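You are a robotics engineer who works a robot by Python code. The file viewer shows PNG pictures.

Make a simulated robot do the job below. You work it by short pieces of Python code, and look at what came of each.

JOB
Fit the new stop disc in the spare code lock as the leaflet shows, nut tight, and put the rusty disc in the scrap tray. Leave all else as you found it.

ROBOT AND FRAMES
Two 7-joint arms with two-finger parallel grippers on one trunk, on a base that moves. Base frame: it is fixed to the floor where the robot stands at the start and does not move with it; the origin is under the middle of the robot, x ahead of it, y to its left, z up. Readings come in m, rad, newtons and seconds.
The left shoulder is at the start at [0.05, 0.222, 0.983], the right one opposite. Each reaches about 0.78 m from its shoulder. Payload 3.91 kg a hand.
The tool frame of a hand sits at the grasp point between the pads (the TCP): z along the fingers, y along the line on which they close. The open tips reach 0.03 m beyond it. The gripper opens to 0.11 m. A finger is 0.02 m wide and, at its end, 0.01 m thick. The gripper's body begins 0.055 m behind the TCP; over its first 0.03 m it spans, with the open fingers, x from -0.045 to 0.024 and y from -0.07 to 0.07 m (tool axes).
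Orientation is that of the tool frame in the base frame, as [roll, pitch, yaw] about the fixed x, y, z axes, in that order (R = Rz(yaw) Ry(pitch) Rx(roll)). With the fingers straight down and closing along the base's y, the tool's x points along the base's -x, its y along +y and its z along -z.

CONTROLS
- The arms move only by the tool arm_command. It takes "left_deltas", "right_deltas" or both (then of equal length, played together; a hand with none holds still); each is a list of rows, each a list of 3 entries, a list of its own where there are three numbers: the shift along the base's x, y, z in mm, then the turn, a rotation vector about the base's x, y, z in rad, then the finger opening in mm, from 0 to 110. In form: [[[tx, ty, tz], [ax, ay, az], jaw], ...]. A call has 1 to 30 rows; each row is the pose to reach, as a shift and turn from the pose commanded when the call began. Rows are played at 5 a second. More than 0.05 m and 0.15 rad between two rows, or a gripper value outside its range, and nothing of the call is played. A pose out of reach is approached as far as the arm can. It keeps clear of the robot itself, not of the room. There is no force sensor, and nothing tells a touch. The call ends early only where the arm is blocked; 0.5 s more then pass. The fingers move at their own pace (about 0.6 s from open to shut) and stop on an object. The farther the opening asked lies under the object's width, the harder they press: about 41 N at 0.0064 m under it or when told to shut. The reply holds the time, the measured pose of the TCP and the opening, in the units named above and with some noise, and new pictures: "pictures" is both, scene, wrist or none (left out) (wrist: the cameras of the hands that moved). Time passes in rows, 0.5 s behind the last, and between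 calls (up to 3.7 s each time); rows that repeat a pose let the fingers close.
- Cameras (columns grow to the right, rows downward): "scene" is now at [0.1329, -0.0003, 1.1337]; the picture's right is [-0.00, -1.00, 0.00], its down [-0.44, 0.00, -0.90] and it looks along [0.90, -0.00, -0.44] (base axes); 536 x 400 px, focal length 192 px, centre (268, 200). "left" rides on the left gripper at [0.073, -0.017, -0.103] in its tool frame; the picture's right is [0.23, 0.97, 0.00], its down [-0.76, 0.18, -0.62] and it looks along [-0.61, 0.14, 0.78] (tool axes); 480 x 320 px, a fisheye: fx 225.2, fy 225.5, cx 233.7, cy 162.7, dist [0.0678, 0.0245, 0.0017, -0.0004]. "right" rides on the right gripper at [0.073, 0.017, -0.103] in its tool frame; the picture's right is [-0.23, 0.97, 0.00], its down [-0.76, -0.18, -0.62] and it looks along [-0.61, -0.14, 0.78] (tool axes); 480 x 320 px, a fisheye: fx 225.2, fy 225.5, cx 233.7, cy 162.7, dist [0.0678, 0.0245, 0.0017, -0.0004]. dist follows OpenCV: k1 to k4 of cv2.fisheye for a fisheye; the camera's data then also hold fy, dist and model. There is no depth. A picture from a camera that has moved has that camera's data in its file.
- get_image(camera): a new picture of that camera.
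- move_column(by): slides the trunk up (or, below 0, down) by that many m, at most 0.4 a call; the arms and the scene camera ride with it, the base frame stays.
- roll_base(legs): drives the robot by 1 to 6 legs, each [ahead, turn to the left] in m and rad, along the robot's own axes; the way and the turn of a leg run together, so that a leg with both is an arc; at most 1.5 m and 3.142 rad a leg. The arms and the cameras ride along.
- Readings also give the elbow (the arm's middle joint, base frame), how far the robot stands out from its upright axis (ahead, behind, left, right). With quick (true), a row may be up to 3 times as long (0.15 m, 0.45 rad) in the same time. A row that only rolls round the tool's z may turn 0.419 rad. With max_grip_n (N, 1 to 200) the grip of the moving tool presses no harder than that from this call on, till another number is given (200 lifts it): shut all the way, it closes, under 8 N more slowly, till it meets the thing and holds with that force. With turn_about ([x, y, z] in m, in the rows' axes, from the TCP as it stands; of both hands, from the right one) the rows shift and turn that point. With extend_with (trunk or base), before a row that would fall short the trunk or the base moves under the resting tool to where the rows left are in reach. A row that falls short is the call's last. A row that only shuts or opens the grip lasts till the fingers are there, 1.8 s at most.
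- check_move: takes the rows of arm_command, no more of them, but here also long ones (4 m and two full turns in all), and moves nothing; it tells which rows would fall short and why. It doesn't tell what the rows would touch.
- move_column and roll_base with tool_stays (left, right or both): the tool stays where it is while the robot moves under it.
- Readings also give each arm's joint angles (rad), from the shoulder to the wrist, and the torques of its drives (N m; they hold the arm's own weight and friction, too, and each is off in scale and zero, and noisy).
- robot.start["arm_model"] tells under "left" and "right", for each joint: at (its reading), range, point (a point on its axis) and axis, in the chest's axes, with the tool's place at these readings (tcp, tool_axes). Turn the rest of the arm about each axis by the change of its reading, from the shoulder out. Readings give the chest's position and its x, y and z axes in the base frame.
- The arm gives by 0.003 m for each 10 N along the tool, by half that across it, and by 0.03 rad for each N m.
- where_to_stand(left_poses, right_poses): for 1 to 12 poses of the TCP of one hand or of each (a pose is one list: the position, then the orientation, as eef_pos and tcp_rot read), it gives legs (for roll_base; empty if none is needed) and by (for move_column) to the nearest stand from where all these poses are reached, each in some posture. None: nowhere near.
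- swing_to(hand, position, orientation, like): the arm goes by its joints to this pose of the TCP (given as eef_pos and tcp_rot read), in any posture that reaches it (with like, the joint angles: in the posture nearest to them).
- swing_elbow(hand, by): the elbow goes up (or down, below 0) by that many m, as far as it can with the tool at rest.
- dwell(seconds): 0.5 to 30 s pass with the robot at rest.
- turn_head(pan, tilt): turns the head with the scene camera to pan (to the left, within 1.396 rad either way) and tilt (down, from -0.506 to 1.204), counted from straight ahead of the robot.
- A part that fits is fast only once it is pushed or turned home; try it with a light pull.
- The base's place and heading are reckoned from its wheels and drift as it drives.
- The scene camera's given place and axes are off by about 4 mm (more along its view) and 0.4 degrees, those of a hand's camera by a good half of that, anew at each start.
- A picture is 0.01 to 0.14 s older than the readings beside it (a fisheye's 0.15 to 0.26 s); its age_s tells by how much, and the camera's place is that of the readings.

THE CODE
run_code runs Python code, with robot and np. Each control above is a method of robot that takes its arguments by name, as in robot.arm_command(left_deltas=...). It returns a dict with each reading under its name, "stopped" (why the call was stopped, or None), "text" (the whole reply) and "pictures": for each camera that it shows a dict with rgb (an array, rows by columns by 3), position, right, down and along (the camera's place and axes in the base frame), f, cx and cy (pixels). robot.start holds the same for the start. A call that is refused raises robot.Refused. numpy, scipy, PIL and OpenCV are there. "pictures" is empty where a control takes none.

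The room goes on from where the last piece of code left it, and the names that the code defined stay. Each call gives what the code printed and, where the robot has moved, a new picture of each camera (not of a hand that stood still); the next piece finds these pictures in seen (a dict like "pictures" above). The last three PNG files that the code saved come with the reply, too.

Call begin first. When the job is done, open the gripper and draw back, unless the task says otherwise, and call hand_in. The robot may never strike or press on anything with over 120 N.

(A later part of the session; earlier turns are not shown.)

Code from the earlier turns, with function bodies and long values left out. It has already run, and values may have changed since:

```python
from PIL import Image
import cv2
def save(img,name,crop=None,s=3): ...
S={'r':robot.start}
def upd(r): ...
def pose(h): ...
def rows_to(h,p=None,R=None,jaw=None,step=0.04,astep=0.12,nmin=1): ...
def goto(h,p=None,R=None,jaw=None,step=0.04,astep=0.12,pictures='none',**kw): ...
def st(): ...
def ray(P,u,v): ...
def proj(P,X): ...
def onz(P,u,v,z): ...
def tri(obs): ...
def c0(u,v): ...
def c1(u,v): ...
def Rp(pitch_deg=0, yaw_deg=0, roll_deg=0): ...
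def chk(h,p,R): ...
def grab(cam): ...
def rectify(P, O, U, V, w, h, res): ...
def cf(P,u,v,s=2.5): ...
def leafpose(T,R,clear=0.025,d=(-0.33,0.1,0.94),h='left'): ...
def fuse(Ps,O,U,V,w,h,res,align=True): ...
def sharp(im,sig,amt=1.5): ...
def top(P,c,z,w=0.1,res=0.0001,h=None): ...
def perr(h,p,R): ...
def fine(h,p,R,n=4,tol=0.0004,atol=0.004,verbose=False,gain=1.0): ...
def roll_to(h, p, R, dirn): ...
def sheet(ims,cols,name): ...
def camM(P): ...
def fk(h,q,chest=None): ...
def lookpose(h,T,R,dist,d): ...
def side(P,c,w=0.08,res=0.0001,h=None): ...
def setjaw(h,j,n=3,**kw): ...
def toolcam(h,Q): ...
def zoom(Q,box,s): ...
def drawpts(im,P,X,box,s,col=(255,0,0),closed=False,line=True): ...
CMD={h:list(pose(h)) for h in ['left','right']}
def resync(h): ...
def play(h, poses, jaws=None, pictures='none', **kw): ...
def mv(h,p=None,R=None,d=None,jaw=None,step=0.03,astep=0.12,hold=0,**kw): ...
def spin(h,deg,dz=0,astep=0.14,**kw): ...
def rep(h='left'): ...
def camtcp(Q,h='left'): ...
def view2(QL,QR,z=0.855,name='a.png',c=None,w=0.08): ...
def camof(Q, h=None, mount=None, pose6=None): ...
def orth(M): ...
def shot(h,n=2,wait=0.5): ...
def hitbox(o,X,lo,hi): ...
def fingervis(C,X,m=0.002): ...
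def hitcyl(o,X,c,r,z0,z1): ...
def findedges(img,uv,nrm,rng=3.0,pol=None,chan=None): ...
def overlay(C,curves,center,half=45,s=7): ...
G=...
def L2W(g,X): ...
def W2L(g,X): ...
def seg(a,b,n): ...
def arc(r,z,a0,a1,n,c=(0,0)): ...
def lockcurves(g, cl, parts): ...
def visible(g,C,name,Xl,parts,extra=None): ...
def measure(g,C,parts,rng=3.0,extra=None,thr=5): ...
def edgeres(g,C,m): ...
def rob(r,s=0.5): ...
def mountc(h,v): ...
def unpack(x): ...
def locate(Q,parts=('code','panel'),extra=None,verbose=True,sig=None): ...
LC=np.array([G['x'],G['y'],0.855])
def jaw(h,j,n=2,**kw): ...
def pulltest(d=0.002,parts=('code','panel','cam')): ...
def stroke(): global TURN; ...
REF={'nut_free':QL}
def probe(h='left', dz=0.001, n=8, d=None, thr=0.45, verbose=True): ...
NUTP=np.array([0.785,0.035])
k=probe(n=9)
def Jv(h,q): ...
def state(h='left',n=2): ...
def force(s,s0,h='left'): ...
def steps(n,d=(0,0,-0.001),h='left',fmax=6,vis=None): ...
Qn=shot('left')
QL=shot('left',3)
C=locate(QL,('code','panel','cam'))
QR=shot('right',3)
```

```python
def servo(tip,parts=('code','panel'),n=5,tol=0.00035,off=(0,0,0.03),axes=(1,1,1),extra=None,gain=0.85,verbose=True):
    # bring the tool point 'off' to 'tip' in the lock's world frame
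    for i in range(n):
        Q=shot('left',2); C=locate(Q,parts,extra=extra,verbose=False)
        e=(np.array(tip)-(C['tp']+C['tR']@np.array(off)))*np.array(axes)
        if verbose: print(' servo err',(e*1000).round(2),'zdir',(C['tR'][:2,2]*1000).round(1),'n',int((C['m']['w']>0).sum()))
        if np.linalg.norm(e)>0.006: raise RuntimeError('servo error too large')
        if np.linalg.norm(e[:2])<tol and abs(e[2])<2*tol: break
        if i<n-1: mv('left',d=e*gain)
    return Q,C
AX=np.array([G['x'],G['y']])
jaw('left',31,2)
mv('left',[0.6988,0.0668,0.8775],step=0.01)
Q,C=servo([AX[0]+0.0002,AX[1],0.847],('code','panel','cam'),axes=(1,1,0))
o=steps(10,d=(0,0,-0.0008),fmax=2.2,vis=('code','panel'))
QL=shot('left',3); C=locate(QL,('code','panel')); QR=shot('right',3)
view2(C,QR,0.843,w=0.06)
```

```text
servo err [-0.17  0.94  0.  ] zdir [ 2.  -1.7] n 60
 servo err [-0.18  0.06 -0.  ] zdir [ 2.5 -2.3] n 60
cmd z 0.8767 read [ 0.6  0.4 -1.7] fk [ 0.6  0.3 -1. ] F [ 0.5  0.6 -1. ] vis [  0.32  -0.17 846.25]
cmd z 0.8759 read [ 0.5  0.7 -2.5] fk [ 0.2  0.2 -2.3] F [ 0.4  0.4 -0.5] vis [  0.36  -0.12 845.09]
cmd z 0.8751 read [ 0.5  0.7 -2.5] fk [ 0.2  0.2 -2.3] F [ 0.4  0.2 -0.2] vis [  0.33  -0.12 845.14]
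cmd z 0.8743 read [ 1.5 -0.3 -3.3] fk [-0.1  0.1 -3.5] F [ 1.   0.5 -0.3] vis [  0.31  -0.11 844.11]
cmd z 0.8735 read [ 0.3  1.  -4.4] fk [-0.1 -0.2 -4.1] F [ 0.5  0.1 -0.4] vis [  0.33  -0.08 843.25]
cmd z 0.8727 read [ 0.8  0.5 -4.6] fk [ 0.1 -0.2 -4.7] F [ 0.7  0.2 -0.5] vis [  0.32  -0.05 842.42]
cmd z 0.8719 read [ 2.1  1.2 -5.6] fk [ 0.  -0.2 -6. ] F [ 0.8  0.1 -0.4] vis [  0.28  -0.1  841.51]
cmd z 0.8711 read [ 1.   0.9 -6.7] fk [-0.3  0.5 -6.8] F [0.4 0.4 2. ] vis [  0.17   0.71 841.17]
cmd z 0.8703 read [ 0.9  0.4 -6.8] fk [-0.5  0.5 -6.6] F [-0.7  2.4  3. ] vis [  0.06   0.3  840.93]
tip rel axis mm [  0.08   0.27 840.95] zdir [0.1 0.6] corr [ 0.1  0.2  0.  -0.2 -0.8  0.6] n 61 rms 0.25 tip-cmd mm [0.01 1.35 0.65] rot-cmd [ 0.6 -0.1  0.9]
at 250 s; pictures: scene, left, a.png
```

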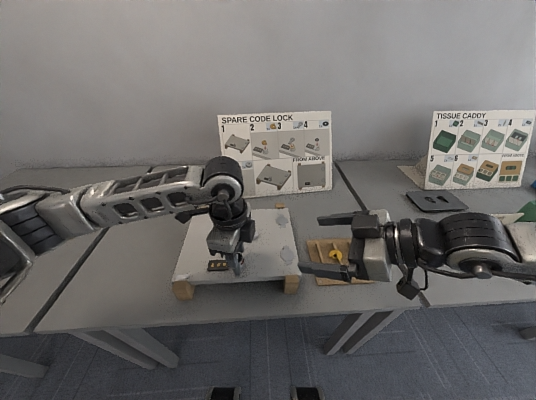

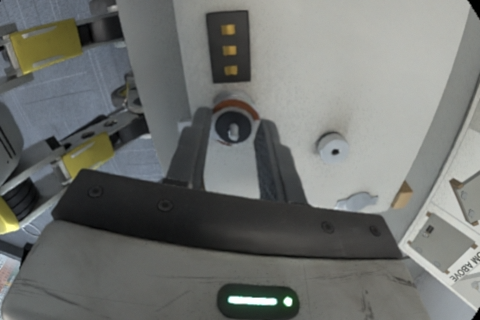

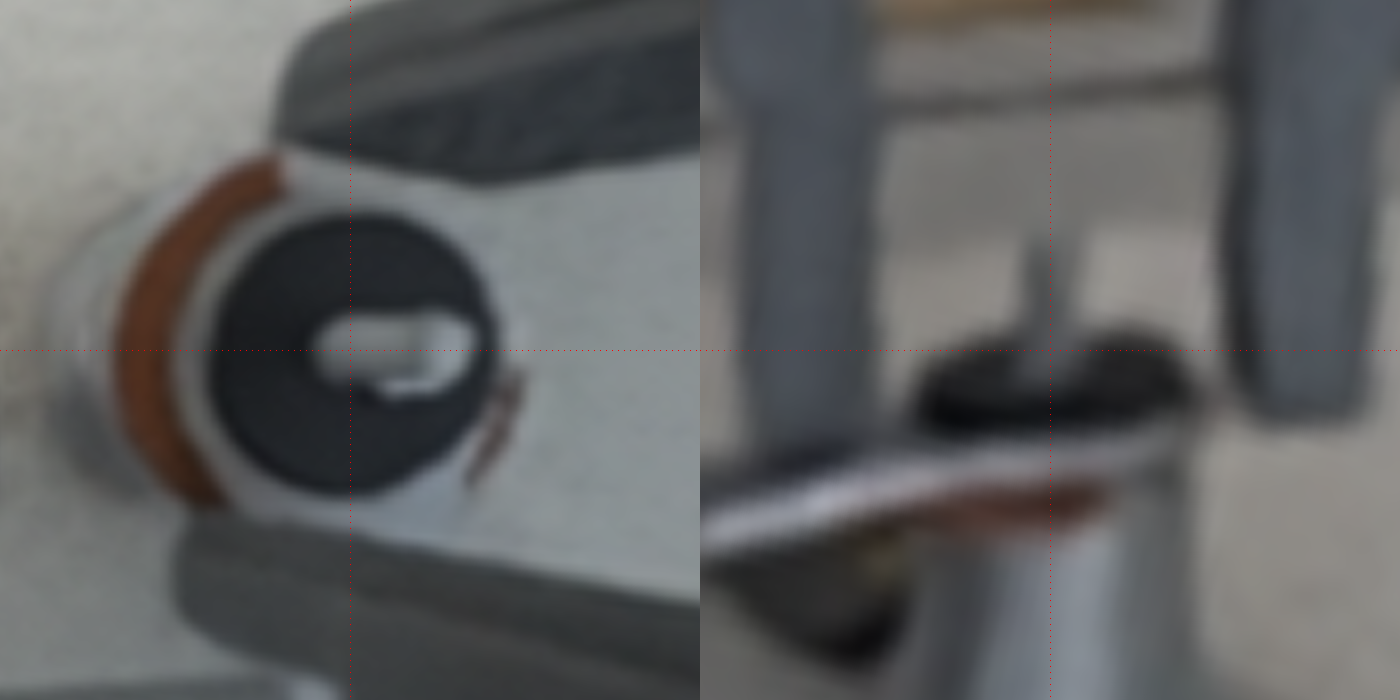

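```python
mv('left',d=[0,0,0.0018],hold=1)
QL=shot('left',3); C=locate(QL,('code','panel')); QR=shot('right',3)
view2(C,QR,0.843,w=0.06); rep()
```

```text
tip rel axis mm [ -0.1   -0.11 841.07] zdir [ 2.4 -2.7] corr [ 1.   0.5  0.5  0.1 -1.4  0.2] n 61 rms 0.25 tip-cmd mm [-0.17  0.97 -1.03] rot-cmd [-2.7 -2.4  0.4]
left cmd [0.6987 0.0676 0.8721] read-cmd mm [-0.9  0.2 -1.8] rot [-1.  1.  0.] gap 0.0314 j7 2.749 tq [9.2, -0.26, 8.7, 2.06, -0.02, 0.06, -0.1] t 251.9
at 252 s; pictures: scene, a.png
```

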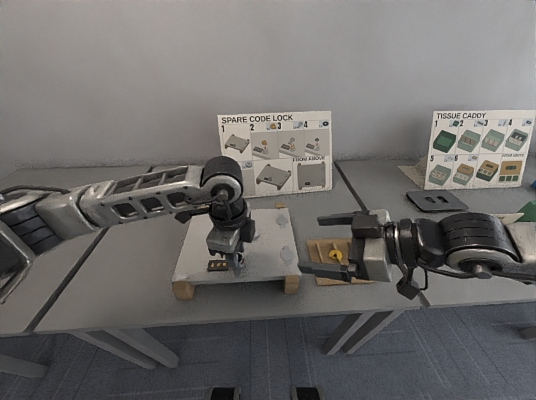

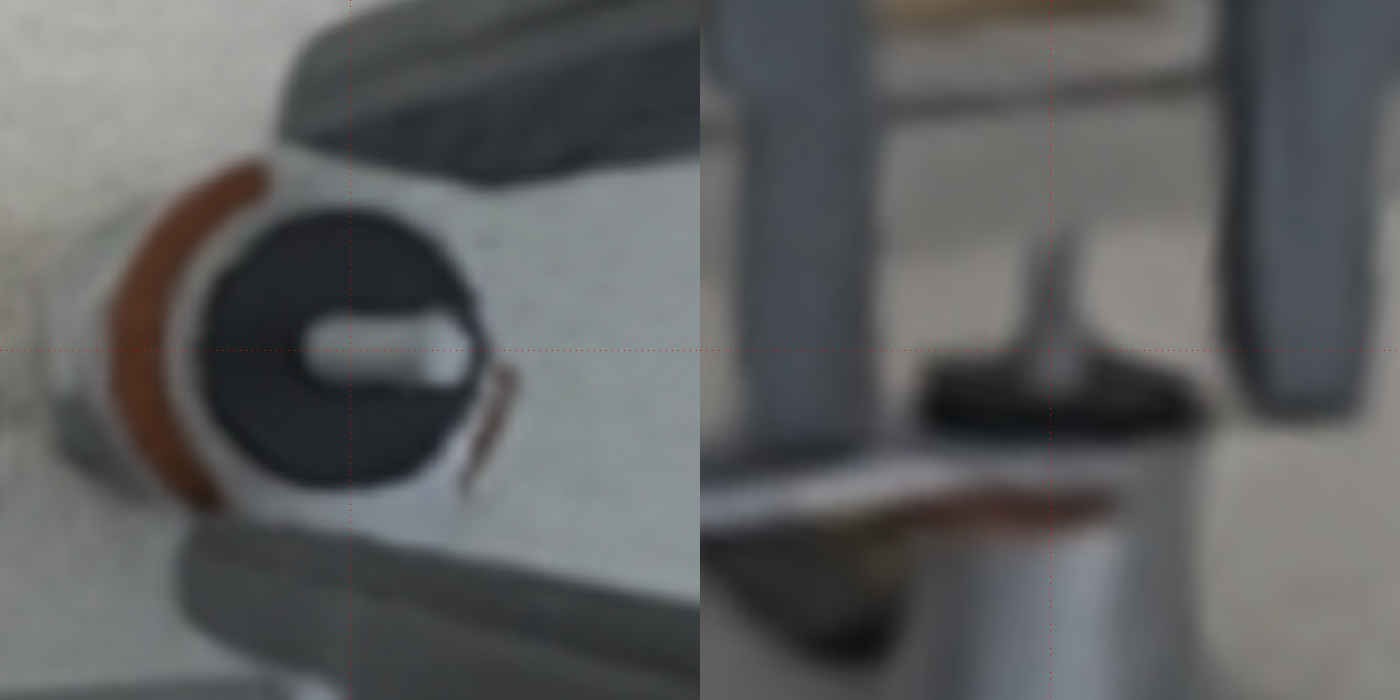

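```python
mv('left',d=[0,0,0.0004],hold=1)
jaw('left',0,6,max_grip_n=15); rep()
QL=shot('left',3); C=locate(QL,('code','panel')); QR=shot('right',3); rep(); print(QL['gap'])
REF['washer_seated']=QL
view2(C,QR,0.843,w=0.06)
```

```text
left cmd [0.6987 0.0676 0.8725] read-cmd mm [-0.9  0.4 -2.2] rot [-3. -1.  0.] gap 0.0228 j7 2.749 tq [9.68, -0.27, 9.16, 1.95, -0.04, -0.05, -0.1] t 254.4
tip rel axis mm [ -0.15   0.11 841.18] zdir [ 1.6 -2.3] corr [ 1.   0.6  0.7  0.2 -1.4  0.6] n 61 rms 0.21 tip-cmd mm [-0.22  1.19 -1.32] rot-cmd [-2.3 -1.6  0.9]
left cmd [0.6987 0.0676 0.8725] read-cmd mm [-0.9  0.4 -2.2] rot [-3. -1.  0.] gap 0.0228 j7 2.749 tq [9.43, -0.33, 9.33, 2.09, 0.0, -0.03, -0.06] t 255.4
0.0228
at 255 s; pictures: scene, left, a.png
```

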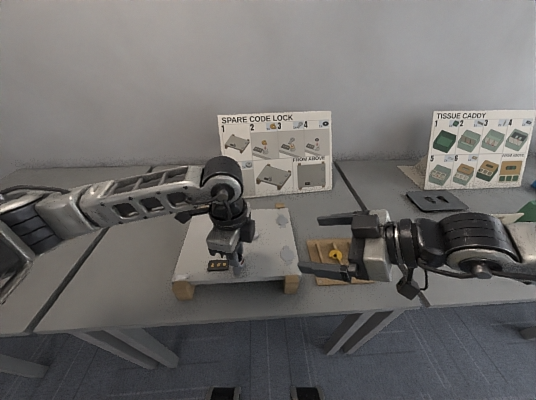

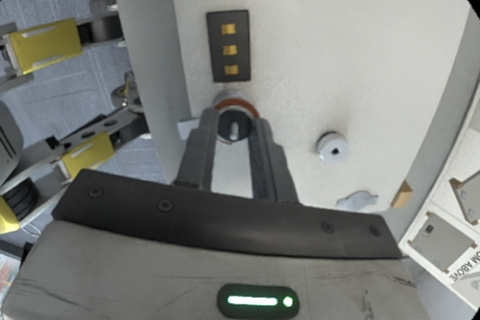

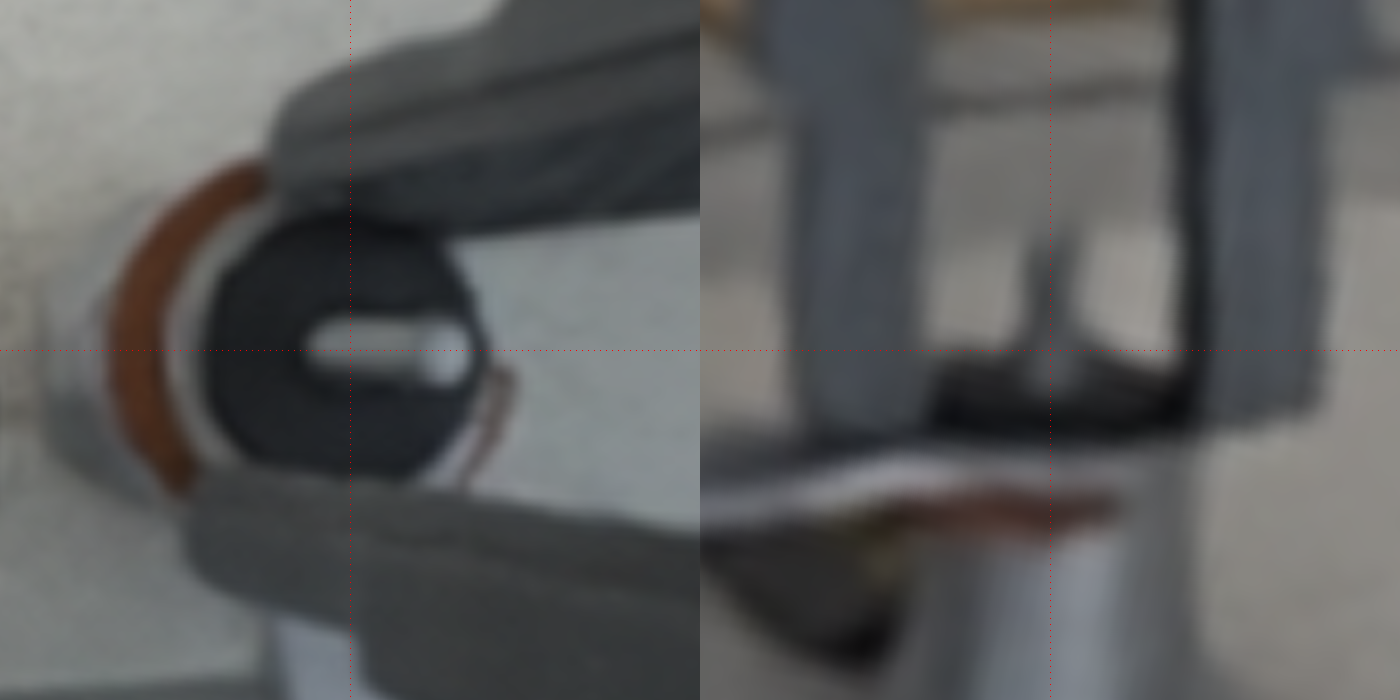

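```python
mv('left',d=[0,0,0.006],step=0.001); rep()
Q1l=shot('left',2); C1=locate(Q1l,('code','panel','cam')); Q1=shot('right',3)
REF['washer_6']=Q1l
if Q1l['gap']>0.02:
    mv('left',d=[0,0,0.018],step=0.002); rep()
QL=shot('left',3); C=locate(QL,('code','panel','cam')); QR=shot('right',3)
REF['washer_up']=QL
sheet([side(Q1,[G['x'],G['y'],0.852],0.06,0.0001),side(QR,[G['x'],G['y'],0.852],0.06,0.0001),top(C1,LC,C1['tip'][2]+0.002,0.06,0.0001),top(C,LC,C['tip'][2]+0.002,0.06,0.0001)],2,'a.png')
```

```text
left cmd [0.6987 0.0676 0.8785] read-cmd mm [ 1.   1.4 -0.4] rot [-4. -2.  2.] gap 0.0228 j7 2.751 tq [10.03, -0.21, 9.2, 2.19, 0.07, 0.03, -0.04] t 256.8
tip rel axis mm [ -0.05   0.22 848.15] zdir [ 0.6 -3.2] corr [-0.5  0.4 -0.1 -0.   0.2  0.2] n 63 rms 0.23 tip-cmd mm [-0.12  1.3  -0.35] rot-cmd [-3.2 -0.6  0.9]
left cmd [0.6987 0.0676 0.8965] read-cmd mm [ 0.   0.1 -0.9] rot [-3. -1.  0.] gap 0.0228 j7 2.758 tq [9.76, -0.41, 9.06, 1.26, 0.02, 0.09, -0.09] t 259.9
tip rel axis mm [  1.06  -0.73 865.45] zdir [ 1.8 -2.4] corr [ 0.6  0.2  0.3 -0.3 -0.7  0.1] n 67 rms 0.4 tip-cmd mm [ 0.99  0.35 -1.05] rot-cmd [-2.4 -1.8  0.4]
at 261 s; pictures: scene, left, a.png
```

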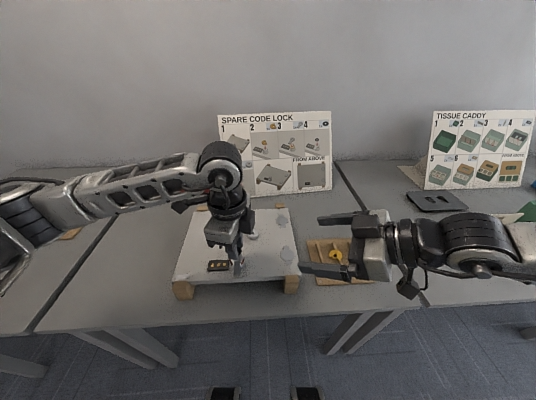

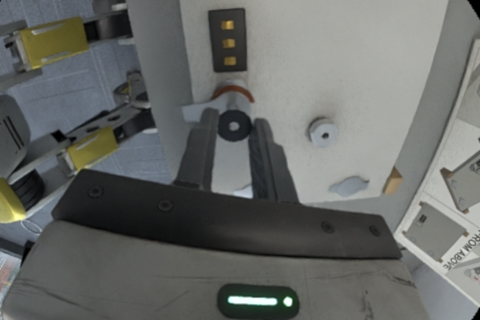

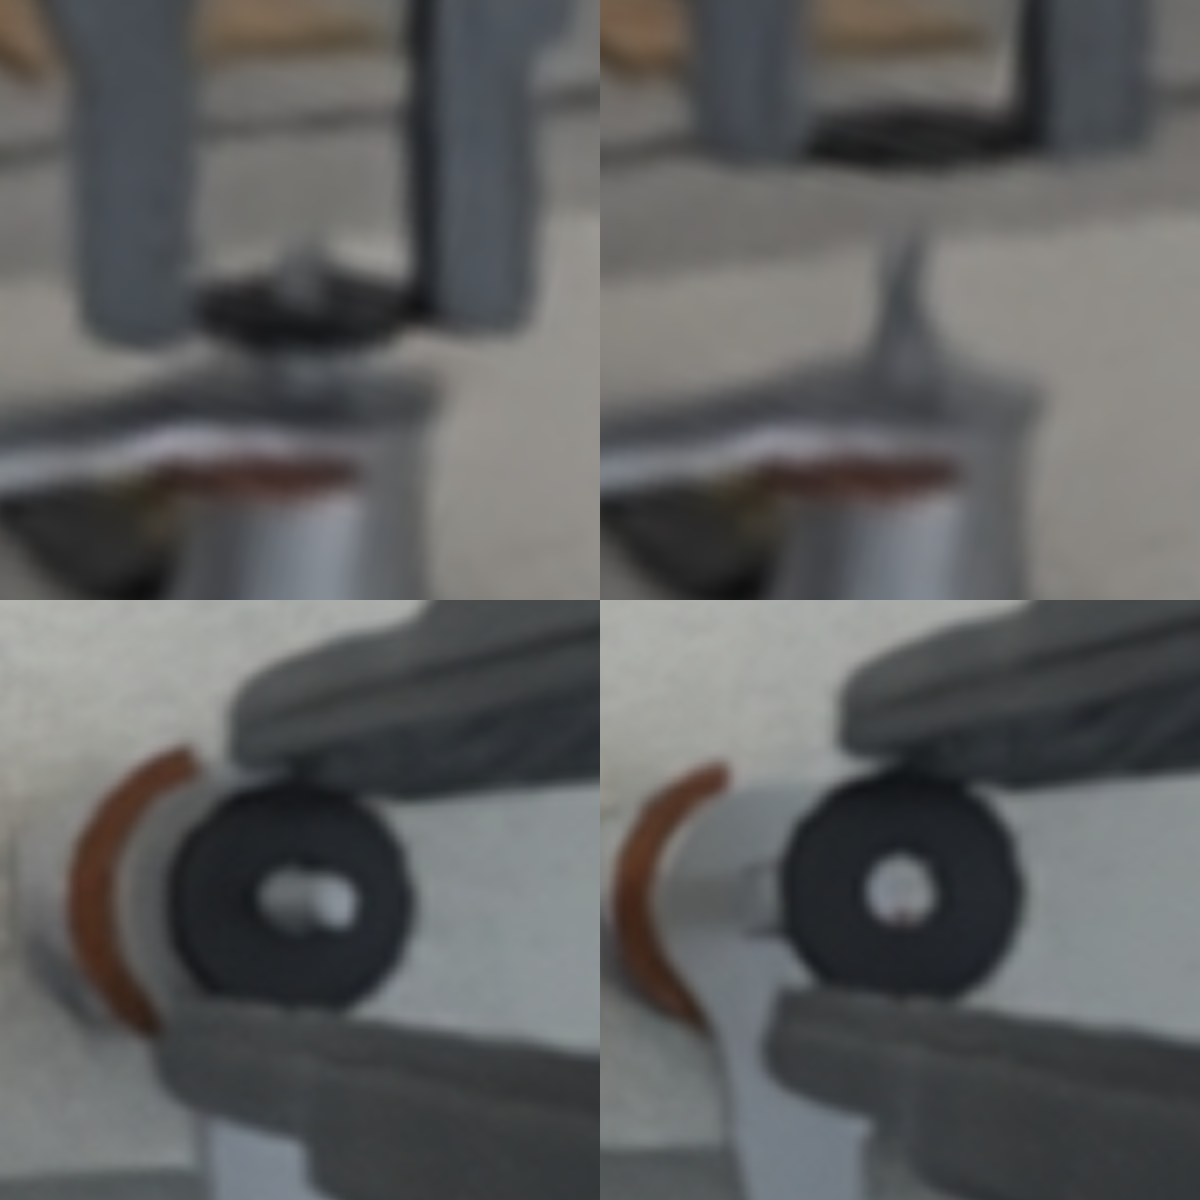

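```python
WP=np.array([0.785,0.095])
mv('left',d=[0,0,0.012])
mv('left',[WP[0],WP[1],0.905])
mv('left',[WP[0],WP[1],0.8465],step=0.015); rep()
o=steps(9,d=(0,0,-0.0008),fmax=2.0,vis=('code','panel'))
QL=shot('left'); QR=shot('right',3)
view2(camof(QL),QR,0.815,c=WP,w=0.06)
```

```text
left cmd [0.785  0.095  0.8465] read-cmd mm [ 0.   1.4 -1.8] rot [1. 0. 0.] gap 0.0228 j7 2.429 tq [10.3, -0.41, 9.48, 1.68, -0.03, 0.03, -0.11] t 264.1
cmd z 0.8457 read [-0.1 -1.   0.6] fk [ 0.1  0.5 -1.2] F [ 0.7 -0.6 -1.2] vis [ 86.79  27.73 815.38]
cmd z 0.8449 read [ 0.7 -0.1 -0.9] fk [-0.  -0.1 -1.9] F [ 0.5 -0.6 -0.6] vis [ 86.77  27.83 814.29]
cmd z 0.8441 read [ 0.7 -0.1 -0.9] fk [ 0.1  0.3 -2. ] F [ 0.9 -0.7 -0.8] vis [ 86.76  27.95 814.29]
cmd z 0.8433 read [-0.7  0.6 -2. ] fk [ 0.3 -0.  -3.5] F [ 0.6 -0.3 -0.7] vis [ 86.82  27.76 812.93]
cmd z 0.8425 read [ 0.6  1.3 -3.3] fk [ 0.6  0.3 -4.5] F [ 0.6 -0.6 -0.7] vis [ 86.87  27.76 811.84]
cmd z 0.8417 read [ 0.6  1.3 -3.3] fk [ 0.5  0.3 -4.5] F [ 0.8 -0.6  1.7] vis [ 86.88  27.76 811.82]
cmd z 0.8409 read [ 0.6  1.3 -3.3] fk [ 0.5  0.3 -4.5] F [ 0.1 -0.5  2.4] vis [ 86.89  27.78 811.84]
at 280 s; pictures: scene, left, a.png
```

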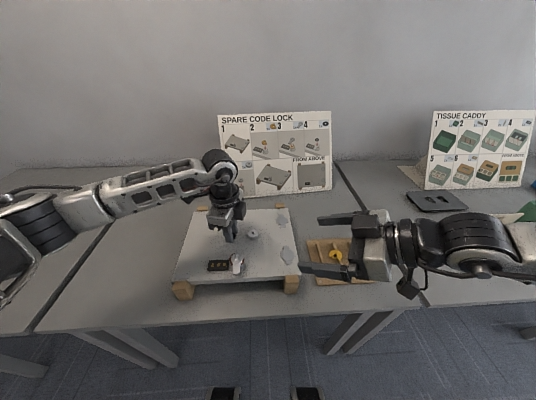

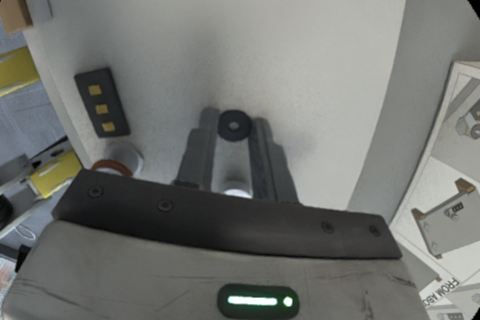

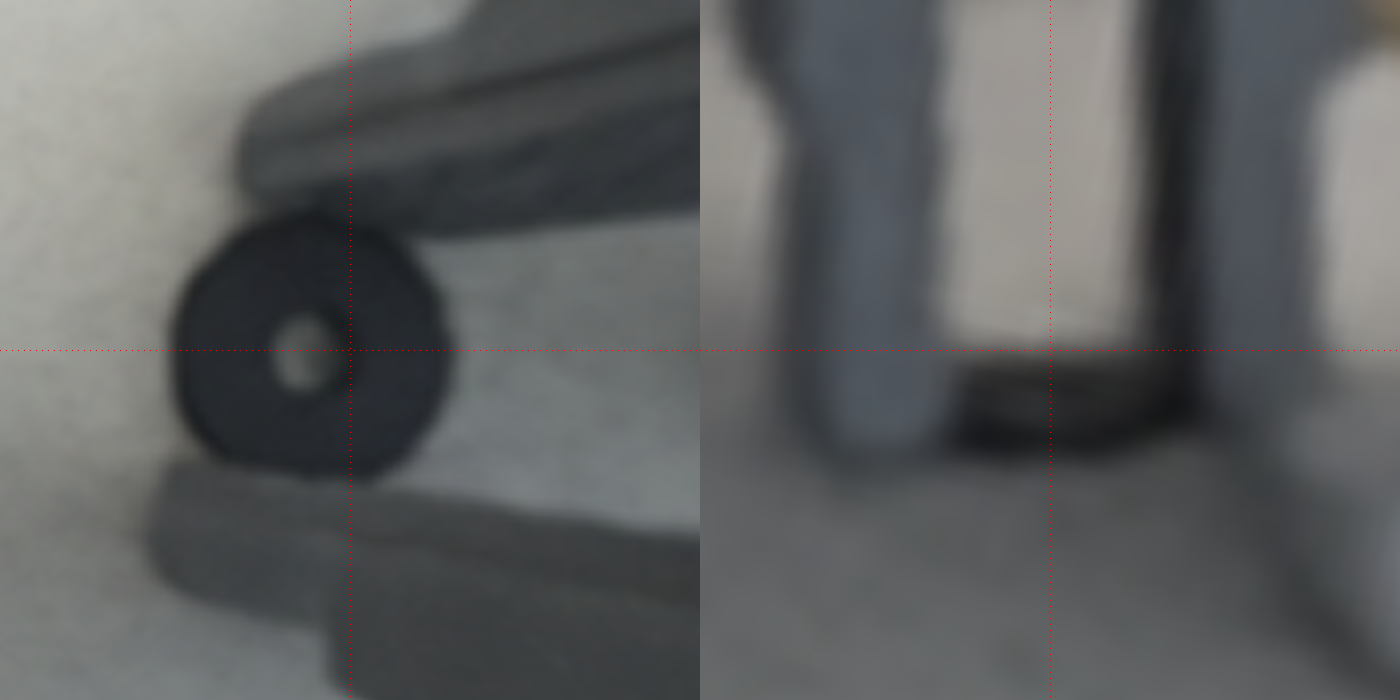

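```python
mv('left',[WP[0],WP[1],0.8424])
WPOSE=[CMD['left'][0].copy(),CMD['left'][1]]
REF['washer_down']=shot('left')
jaw('left',30,3)
mv('left',d=[0,0,0.012],step=0.004); Qw=shot('left'); Cw=locate(Qw)
mv('left',d=[0,0,0.055])
PSI=np.degrees(G['psi'])
pt=L2W(G,[-0.030,0,0.905])[0]
mv('left',pt+[-0.0003,-0.0012,0],Rp(0,0,180+PSI),jaw=26); rep()
QL=shot('left',3); C=locate(QL,('code','panel','cam')); CQ=[QL]
def topL(C,c=(0,0),z=0.84,w=0.08,res=0.0001,grid=True):
    # lock-frame view from above: back is up, the robot's right is right
    O=L2W(G,[c[0],c[1],z])[0]; cs,sn=np.cos(G['psi']),np.sin(G['psi'])
    im=rectify(C,O,[sn,-cs,0],[-cs,-sn,0],w,w,res)
    if grid:
        n=im.shape[0]
        for k in range(-10,11):
            for l in range(-10,11):
                cv2.circle(im,(int(round(n/2-0.5+k*0.01/res)),int(round(n/2-0.5+l*0.01/res))),2,(255,0,0) if (k or l) else (0,255,0),-1)
    return im
Image.fromarray(topL(C,(-0.01,0),0.841,0.08,0.00009)).save('a.png')
Image.fromarray(top(Cw,WP,0.8135,0.06,0.0001)).save('b.png')
```

```text
tip rel axis mm [ 86.49  27.69 822.87] zdir [-2. -0.] corr [ 0.7 -0.3  0.7 -0.5  0.7  0.4] n 58 rms 0.25 tip-cmd mm [ 0.08  1.36 -1.53] rot-cmd [-0.   2.   0.4]
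left cmd [0.6684 0.0655 0.905 ] read-cmd mm [ 1.   2.1 -0.1] rot [-1.  1. -3.] gap 0.0257 j7 1.588 tq [9.12, -0.1, 8.67, 1.81, -0.06, -0.08, -0.1] t 286.4
tip rel axis mm [-29.96  -1.18 874.84] zdir [-0.1 -1.6] corr [ 0.1 -0.1  0.1 -1.5 -0.1 -1.7] n 75 rms 0.43 tip-cmd mm [ 0.27  2.01 -0.16] rot-cmd [-1.6  0.1 -1.8]
at 287 s; pictures: scene, left, a.png, b.png
```

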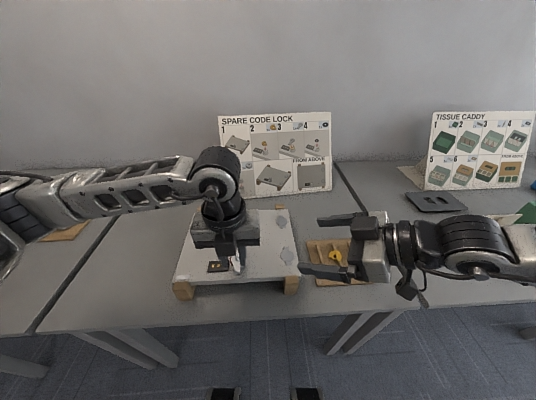

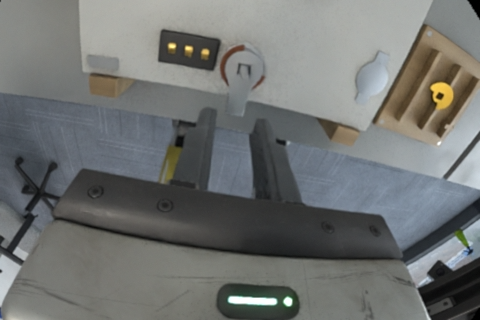

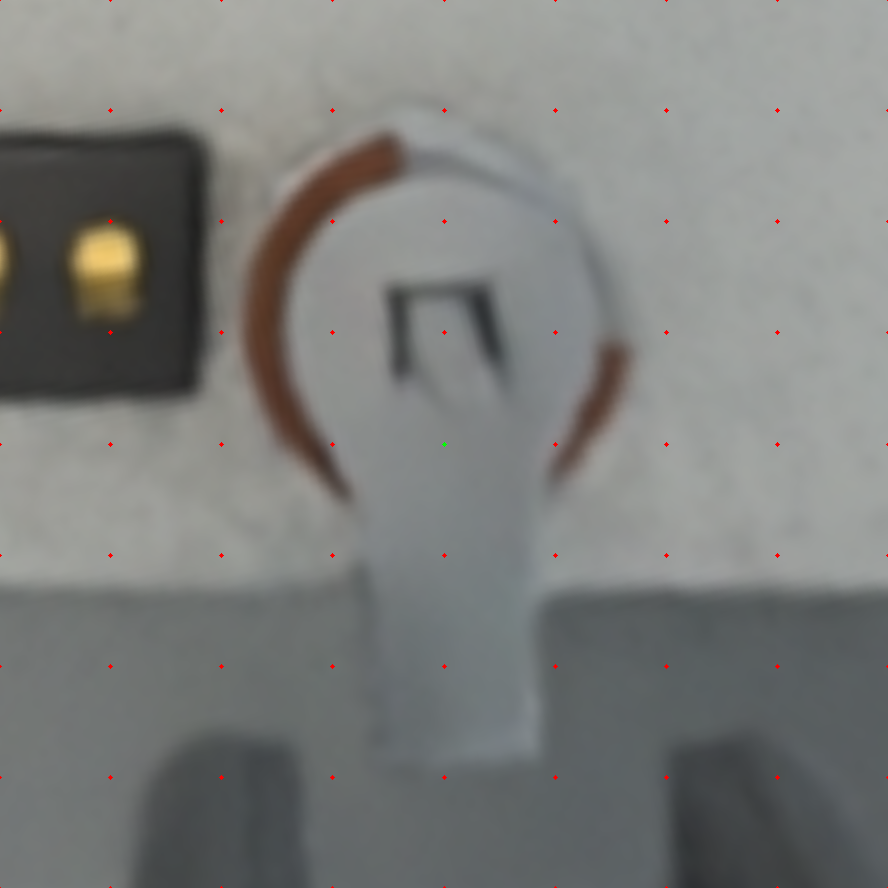

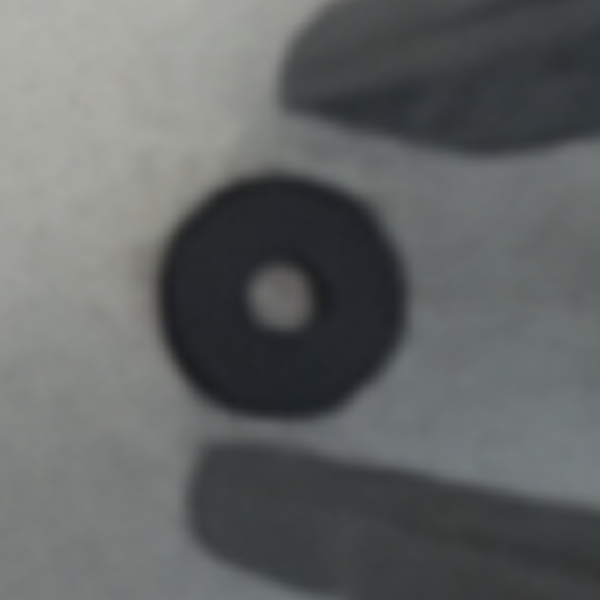

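```python
tgt=L2W(G,[-0.0305,-0.0005,0.8382])[0]
mv('left',d=[-0.0003,-0.0008,-0.028],step=0.007)
Q,C=servo([tgt[0],tgt[1],0.847],('code','panel'),axes=(1,1,0))
mv('left',d=[0,0,tgt[2]-C['tip'][2]],step=0.003)
Q,C=servo(tgt,('code','panel'))
QR=shot('right',3)
sheet([topL(C,(-0.015,0),0.841,0.07,0.0001),side(QR,L2W(G,[-0.015,0,0.845])[0],0.07,0.0001)],2,'a.png')
```

```text
servo err [-0.16 -0.18  0.  ] zdir [-1.4 -1.1] n 62
 servo err [-0.31 -0.18  0.01] zdir [-1.7 -1.2] n 62
 servo err [-0.35 -0.23 -0.17] zdir [-1.6 -1.2] n 62
 servo err [-0.36 -0.16 -0.17] zdir [-1.6 -1.1] n 62
 servo err [-0.36 -0.07  0.88] zdir [-2.  -0.7] n 62
 servo err [ 0.6  -0.19 -0.21] zdir [-1.5 -1.1] n 62
at 294 s; pictures: scene, left, a.png
```

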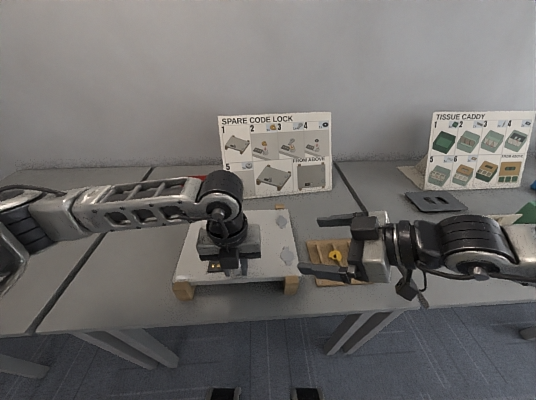

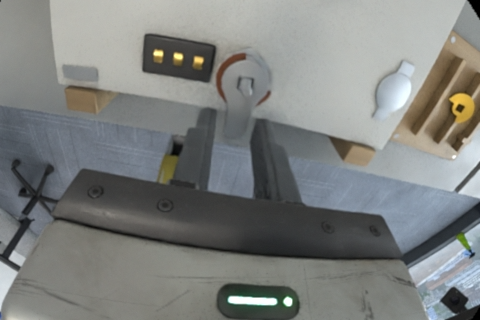

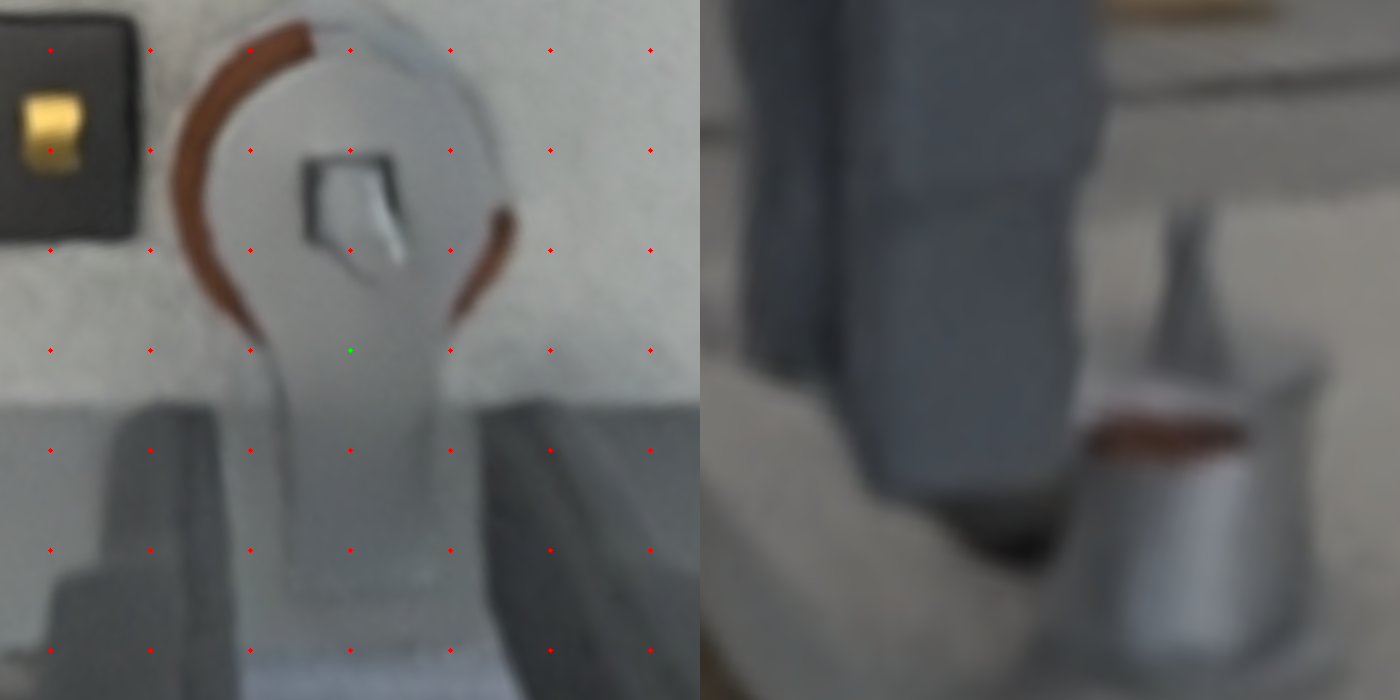

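```python
jaw('left',0,6,max_grip_n=25); rep()
Qs=shot('left',3); Cs=locate(Qs,('code','panel')); REF['cam_seated']=Qs
s0=state()
mv('left',d=[0,0,0.006],step=0.001); s=state(); print(force(s,s0).round(1))
Q1l=shot('left',2); C1=locate(Q1l,('code','panel')); Q1=shot('right',3); REF['cam_6']=Q1l
sheet([topL(Cs,(-0.015,0),0.841,0.07,0.00012),topL(C1,(-0.015,0),C1['tip'][2]+0.003,0.07,0.00012),side(Q1,L2W(G,[-0.015,0,0.845])[0],0.07,0.00012)],3,'a.png')
```

```text
left cmd [0.6669 0.0641 0.8687] read-cmd mm [ 0.4  2.  -0.9] rot [-1.  1.  1.] gap 0.0141 j7 1.578 tq [9.11, -0.09, 9.09, 1.74, -0.05, -0.01, -0.09] t 296.0
tip rel axis mm [-31.04  -2.29 838.21] zdir [-1.8 -0.9] corr [ 0.6  0.3 -0.2  0.1  0.8 -1.2] n 62 rms 0.26 tip-cmd mm [ 0.65  2.25 -0.53] rot-cmd [-0.9  1.8 -0.8]
[-0.7  0.2  0.7]
tip rel axis mm [-31.01  -3.41 845.07] zdir [-2.1 -1. ] corr [ 0.3  0.1  0.4 -0.6  0.3 -0.7] n 62 rms 0.27 tip-cmd mm [0.69 1.13 0.33] rot-cmd [-1.   2.1  0.7]
at 301 s; pictures: scene, left, a.png
```

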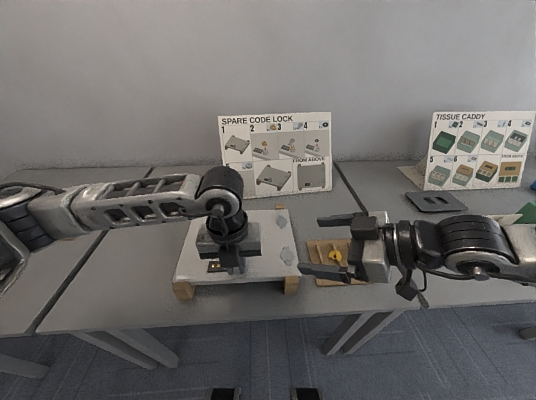

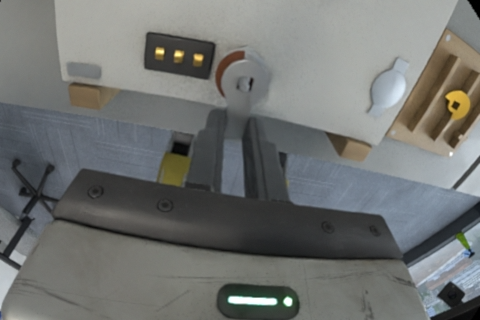

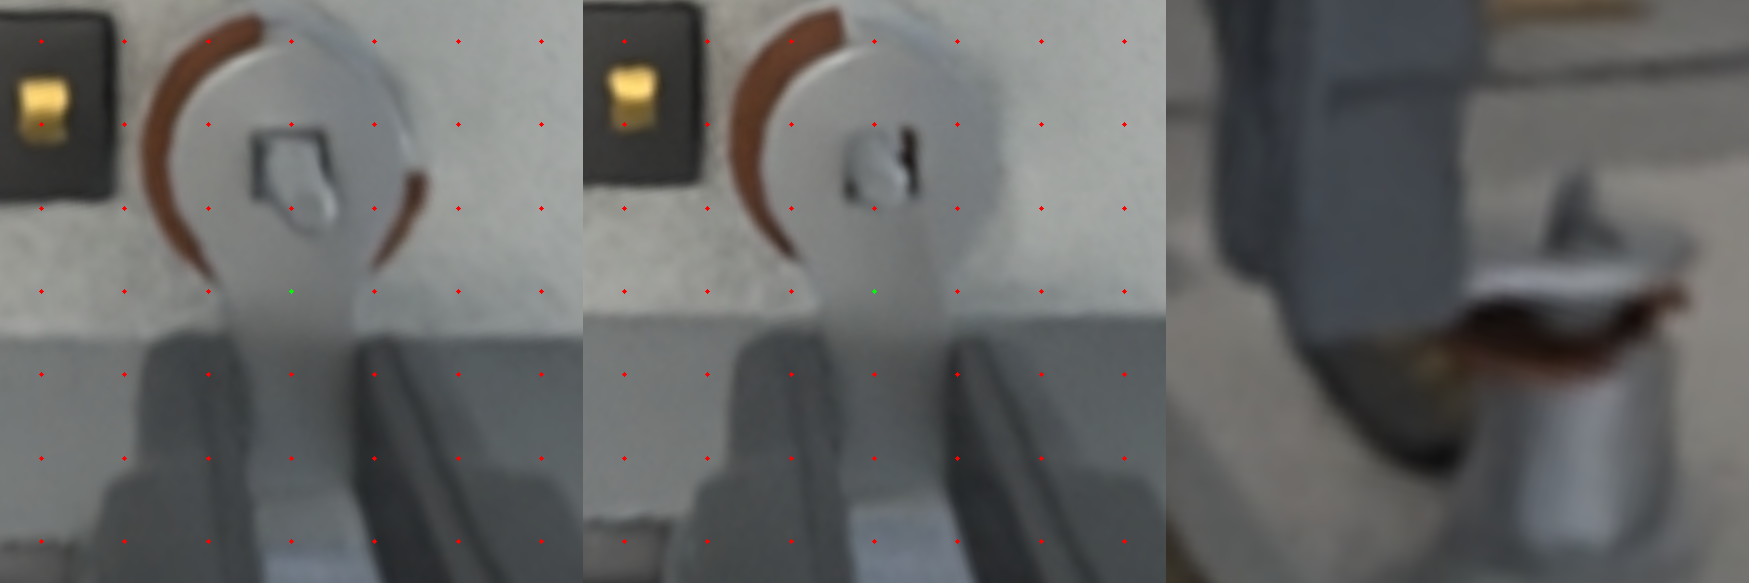

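```python
mv('left',d=[0,0.0005,0.02],step=0.002)
QL=shot('left',3); C=locate(QL,('code','panel')); REF['cam_up']=QL; QR=shot('right',3)
im1=topL(C,(-0.015,0),C['tip'][2]+0.003,0.07,0.00012); im2=side(QR,L2W(G,[-0.015,0,0.855])[0],0.07,0.00012)
CP=np.array([0.765,0.152])
mv('left',d=[0,0,0.012])
mv('left',[CP[0],CP[1],0.905])
mv('left',[CP[0],CP[1],0.846],step=0.015); rep()
o=steps(9,d=(0,0,-0.0008),fmax=1.8)
QL=shot('left')
sheet([im1,im2,top(camof(QL),CP+[0.015,0],0.815,0.07,0.00012)],3,'a.png')
```

```text
tip rel axis mm [-30.5   -3.1  864.33] zdir [-1.5 -0.7] corr [ 0.1 -0.2  0.1 -0.2  0.2 -0.5] n 65 rms 0.27 tip-cmd mm [ 1.2   0.94 -0.4 ] rot-cmd [-0.7  1.5 -0.5]
left cmd [0.765 0.152 0.846] read-cmd mm [1.4 1.2 0.6] rot [1. 1. 1.] gap 0.0141 j7 1.115 tq [9.7, 0.53, 9.03, 2.33, -0.16, -0.15, 0.01] t 307.8
cmd z 0.8452 read [ 0.9  0.2 -2.5] fk [ 0.1 -0.9 -1.1] F [ 0.9  0.2 -0.3] 
cmd z 0.8444 read [-0.9 -0.5 -2.8] fk [ 0.1 -1.1 -1.9] F [-0.6  0.7  0.8] 
cmd z 0.8436 read [ 0.1  0.5 -3.3] fk [-0.2 -0.9 -3.3] F [0.3 0.8 0.3] 
cmd z 0.8428 read [ 0.1  0.5 -3.2] fk [-0.2 -0.9 -3.3] F [-0.5  0.4  0.8] 
cmd z 0.8420 read [-0.7 -0.1 -5.3] fk [-0.4 -0.9 -4.1] F [0.3 0.9 0.1] 
cmd z 0.8412 read [ 0.2 -0.  -5.1] fk [-0.3 -0.3 -4.5] F [0.4 0.9 3.7]
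at 318 s; pictures: scene, left, a.png
```

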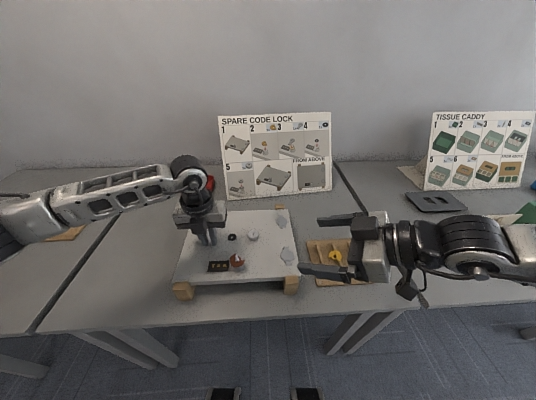

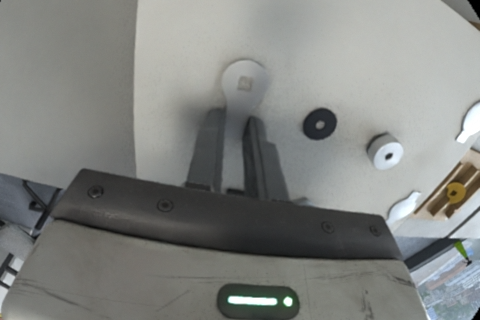

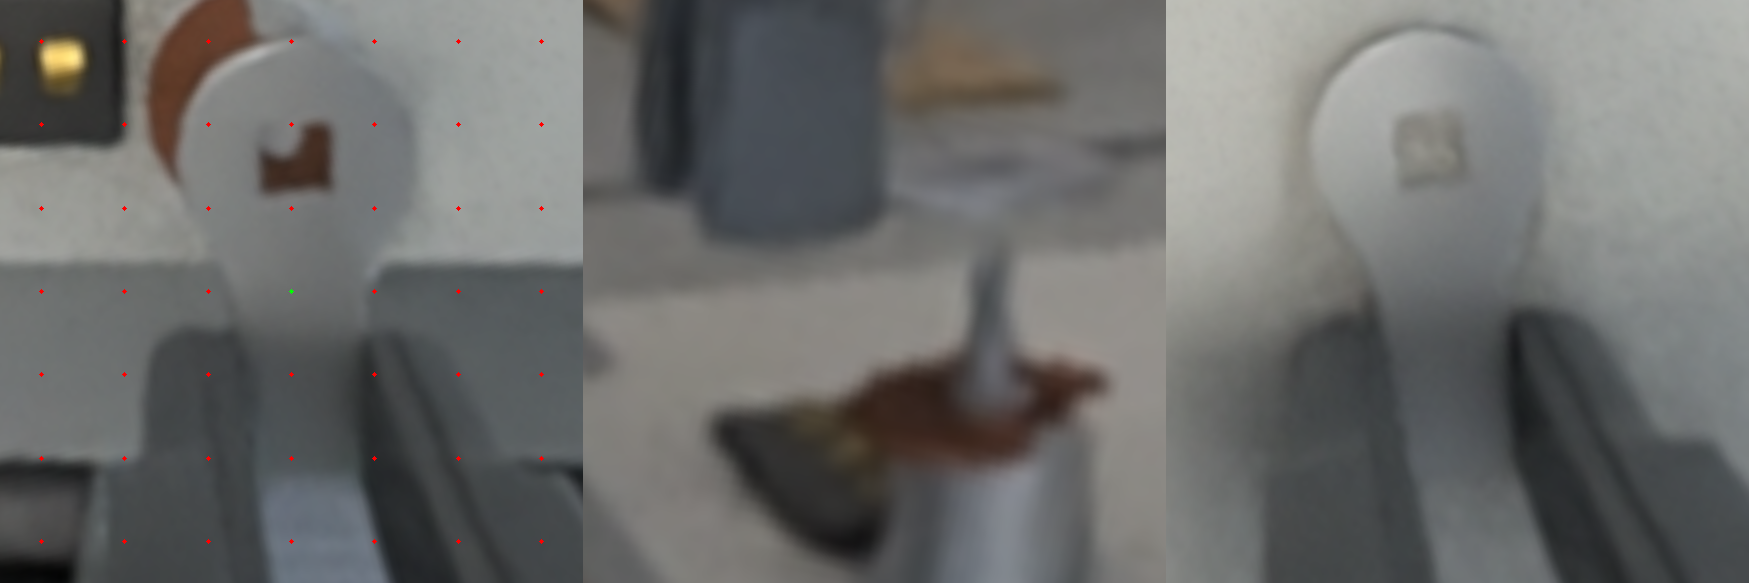

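```python
mv('left',[CP[0],CP[1],0.8422])
CPOSE=[CMD['left'][0].copy(),CMD['left'][1]]
REF['cam_down']=shot('left')
jaw('left',24,3); REF['cam_rel']=shot('left')
mv('left',d=[0,0,0.012],step=0.004)
mv('left',d=[0,0,0.06])
mv('left',[0.6983,0.0675,0.905],Rp(0,0,135+PSI),jaw=44)
QL=shot('left',3); C=locate(QL,('code','panel')); DQ=[QL]
spin('left',-90,astep=0.4); DQ.append(shot('left',3)); locate(DQ[-1])
spin('left',-90,astep=0.4); DQ.append(shot('left',3)); locate(DQ[-1]); rep()
sheet([topL(Q['C'],(0,0),0.838,0.05,0.00009) for Q in DQ],3,'a.png')
```

```text
tip rel axis mm [ -0.07  -0.06 875.26] zdir [-0.7  1.9] corr [ 0.3 -0.6 -0.2 -0.3  0.1 -0.7] n 33 rms 0.23 tip-cmd mm [0.22 1.12 0.26] rot-cmd [ 1.9  0.7 -0.7]
tip rel axis mm [ -0.15   0.09 875.37] zdir [3.1 2. ] corr [ 0.6 -0.7  0.2 -0.7 -0.6 -0.4] n 24 rms 0.18 tip-cmd mm [0.15 1.26 0.37] rot-cmd [ 2.  -3.1  4.6]
tip rel axis mm [  0.23  -0.08 875.08] zdir [ 2.7 -3.4] corr [ 0.3 -0.4 -0.7 -0.6 -0.1  0.2] n 44 rms 0.28 tip-cmd mm [0.52 1.09 0.08] rot-cmd [-3.4 -2.7  3.8]
left cmd [0.6983 0.0675 0.905 ] read-cmd mm [0.3 1.8 0.3] rot [-5.  0.  0.] gap 0.0441 j7 -2.423 tq [10.03, -0.02, 9.29, 1.07, -0.02, 0.01, -0.1] t 327.7
at 328 s; pictures: scene, left, a.png
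```

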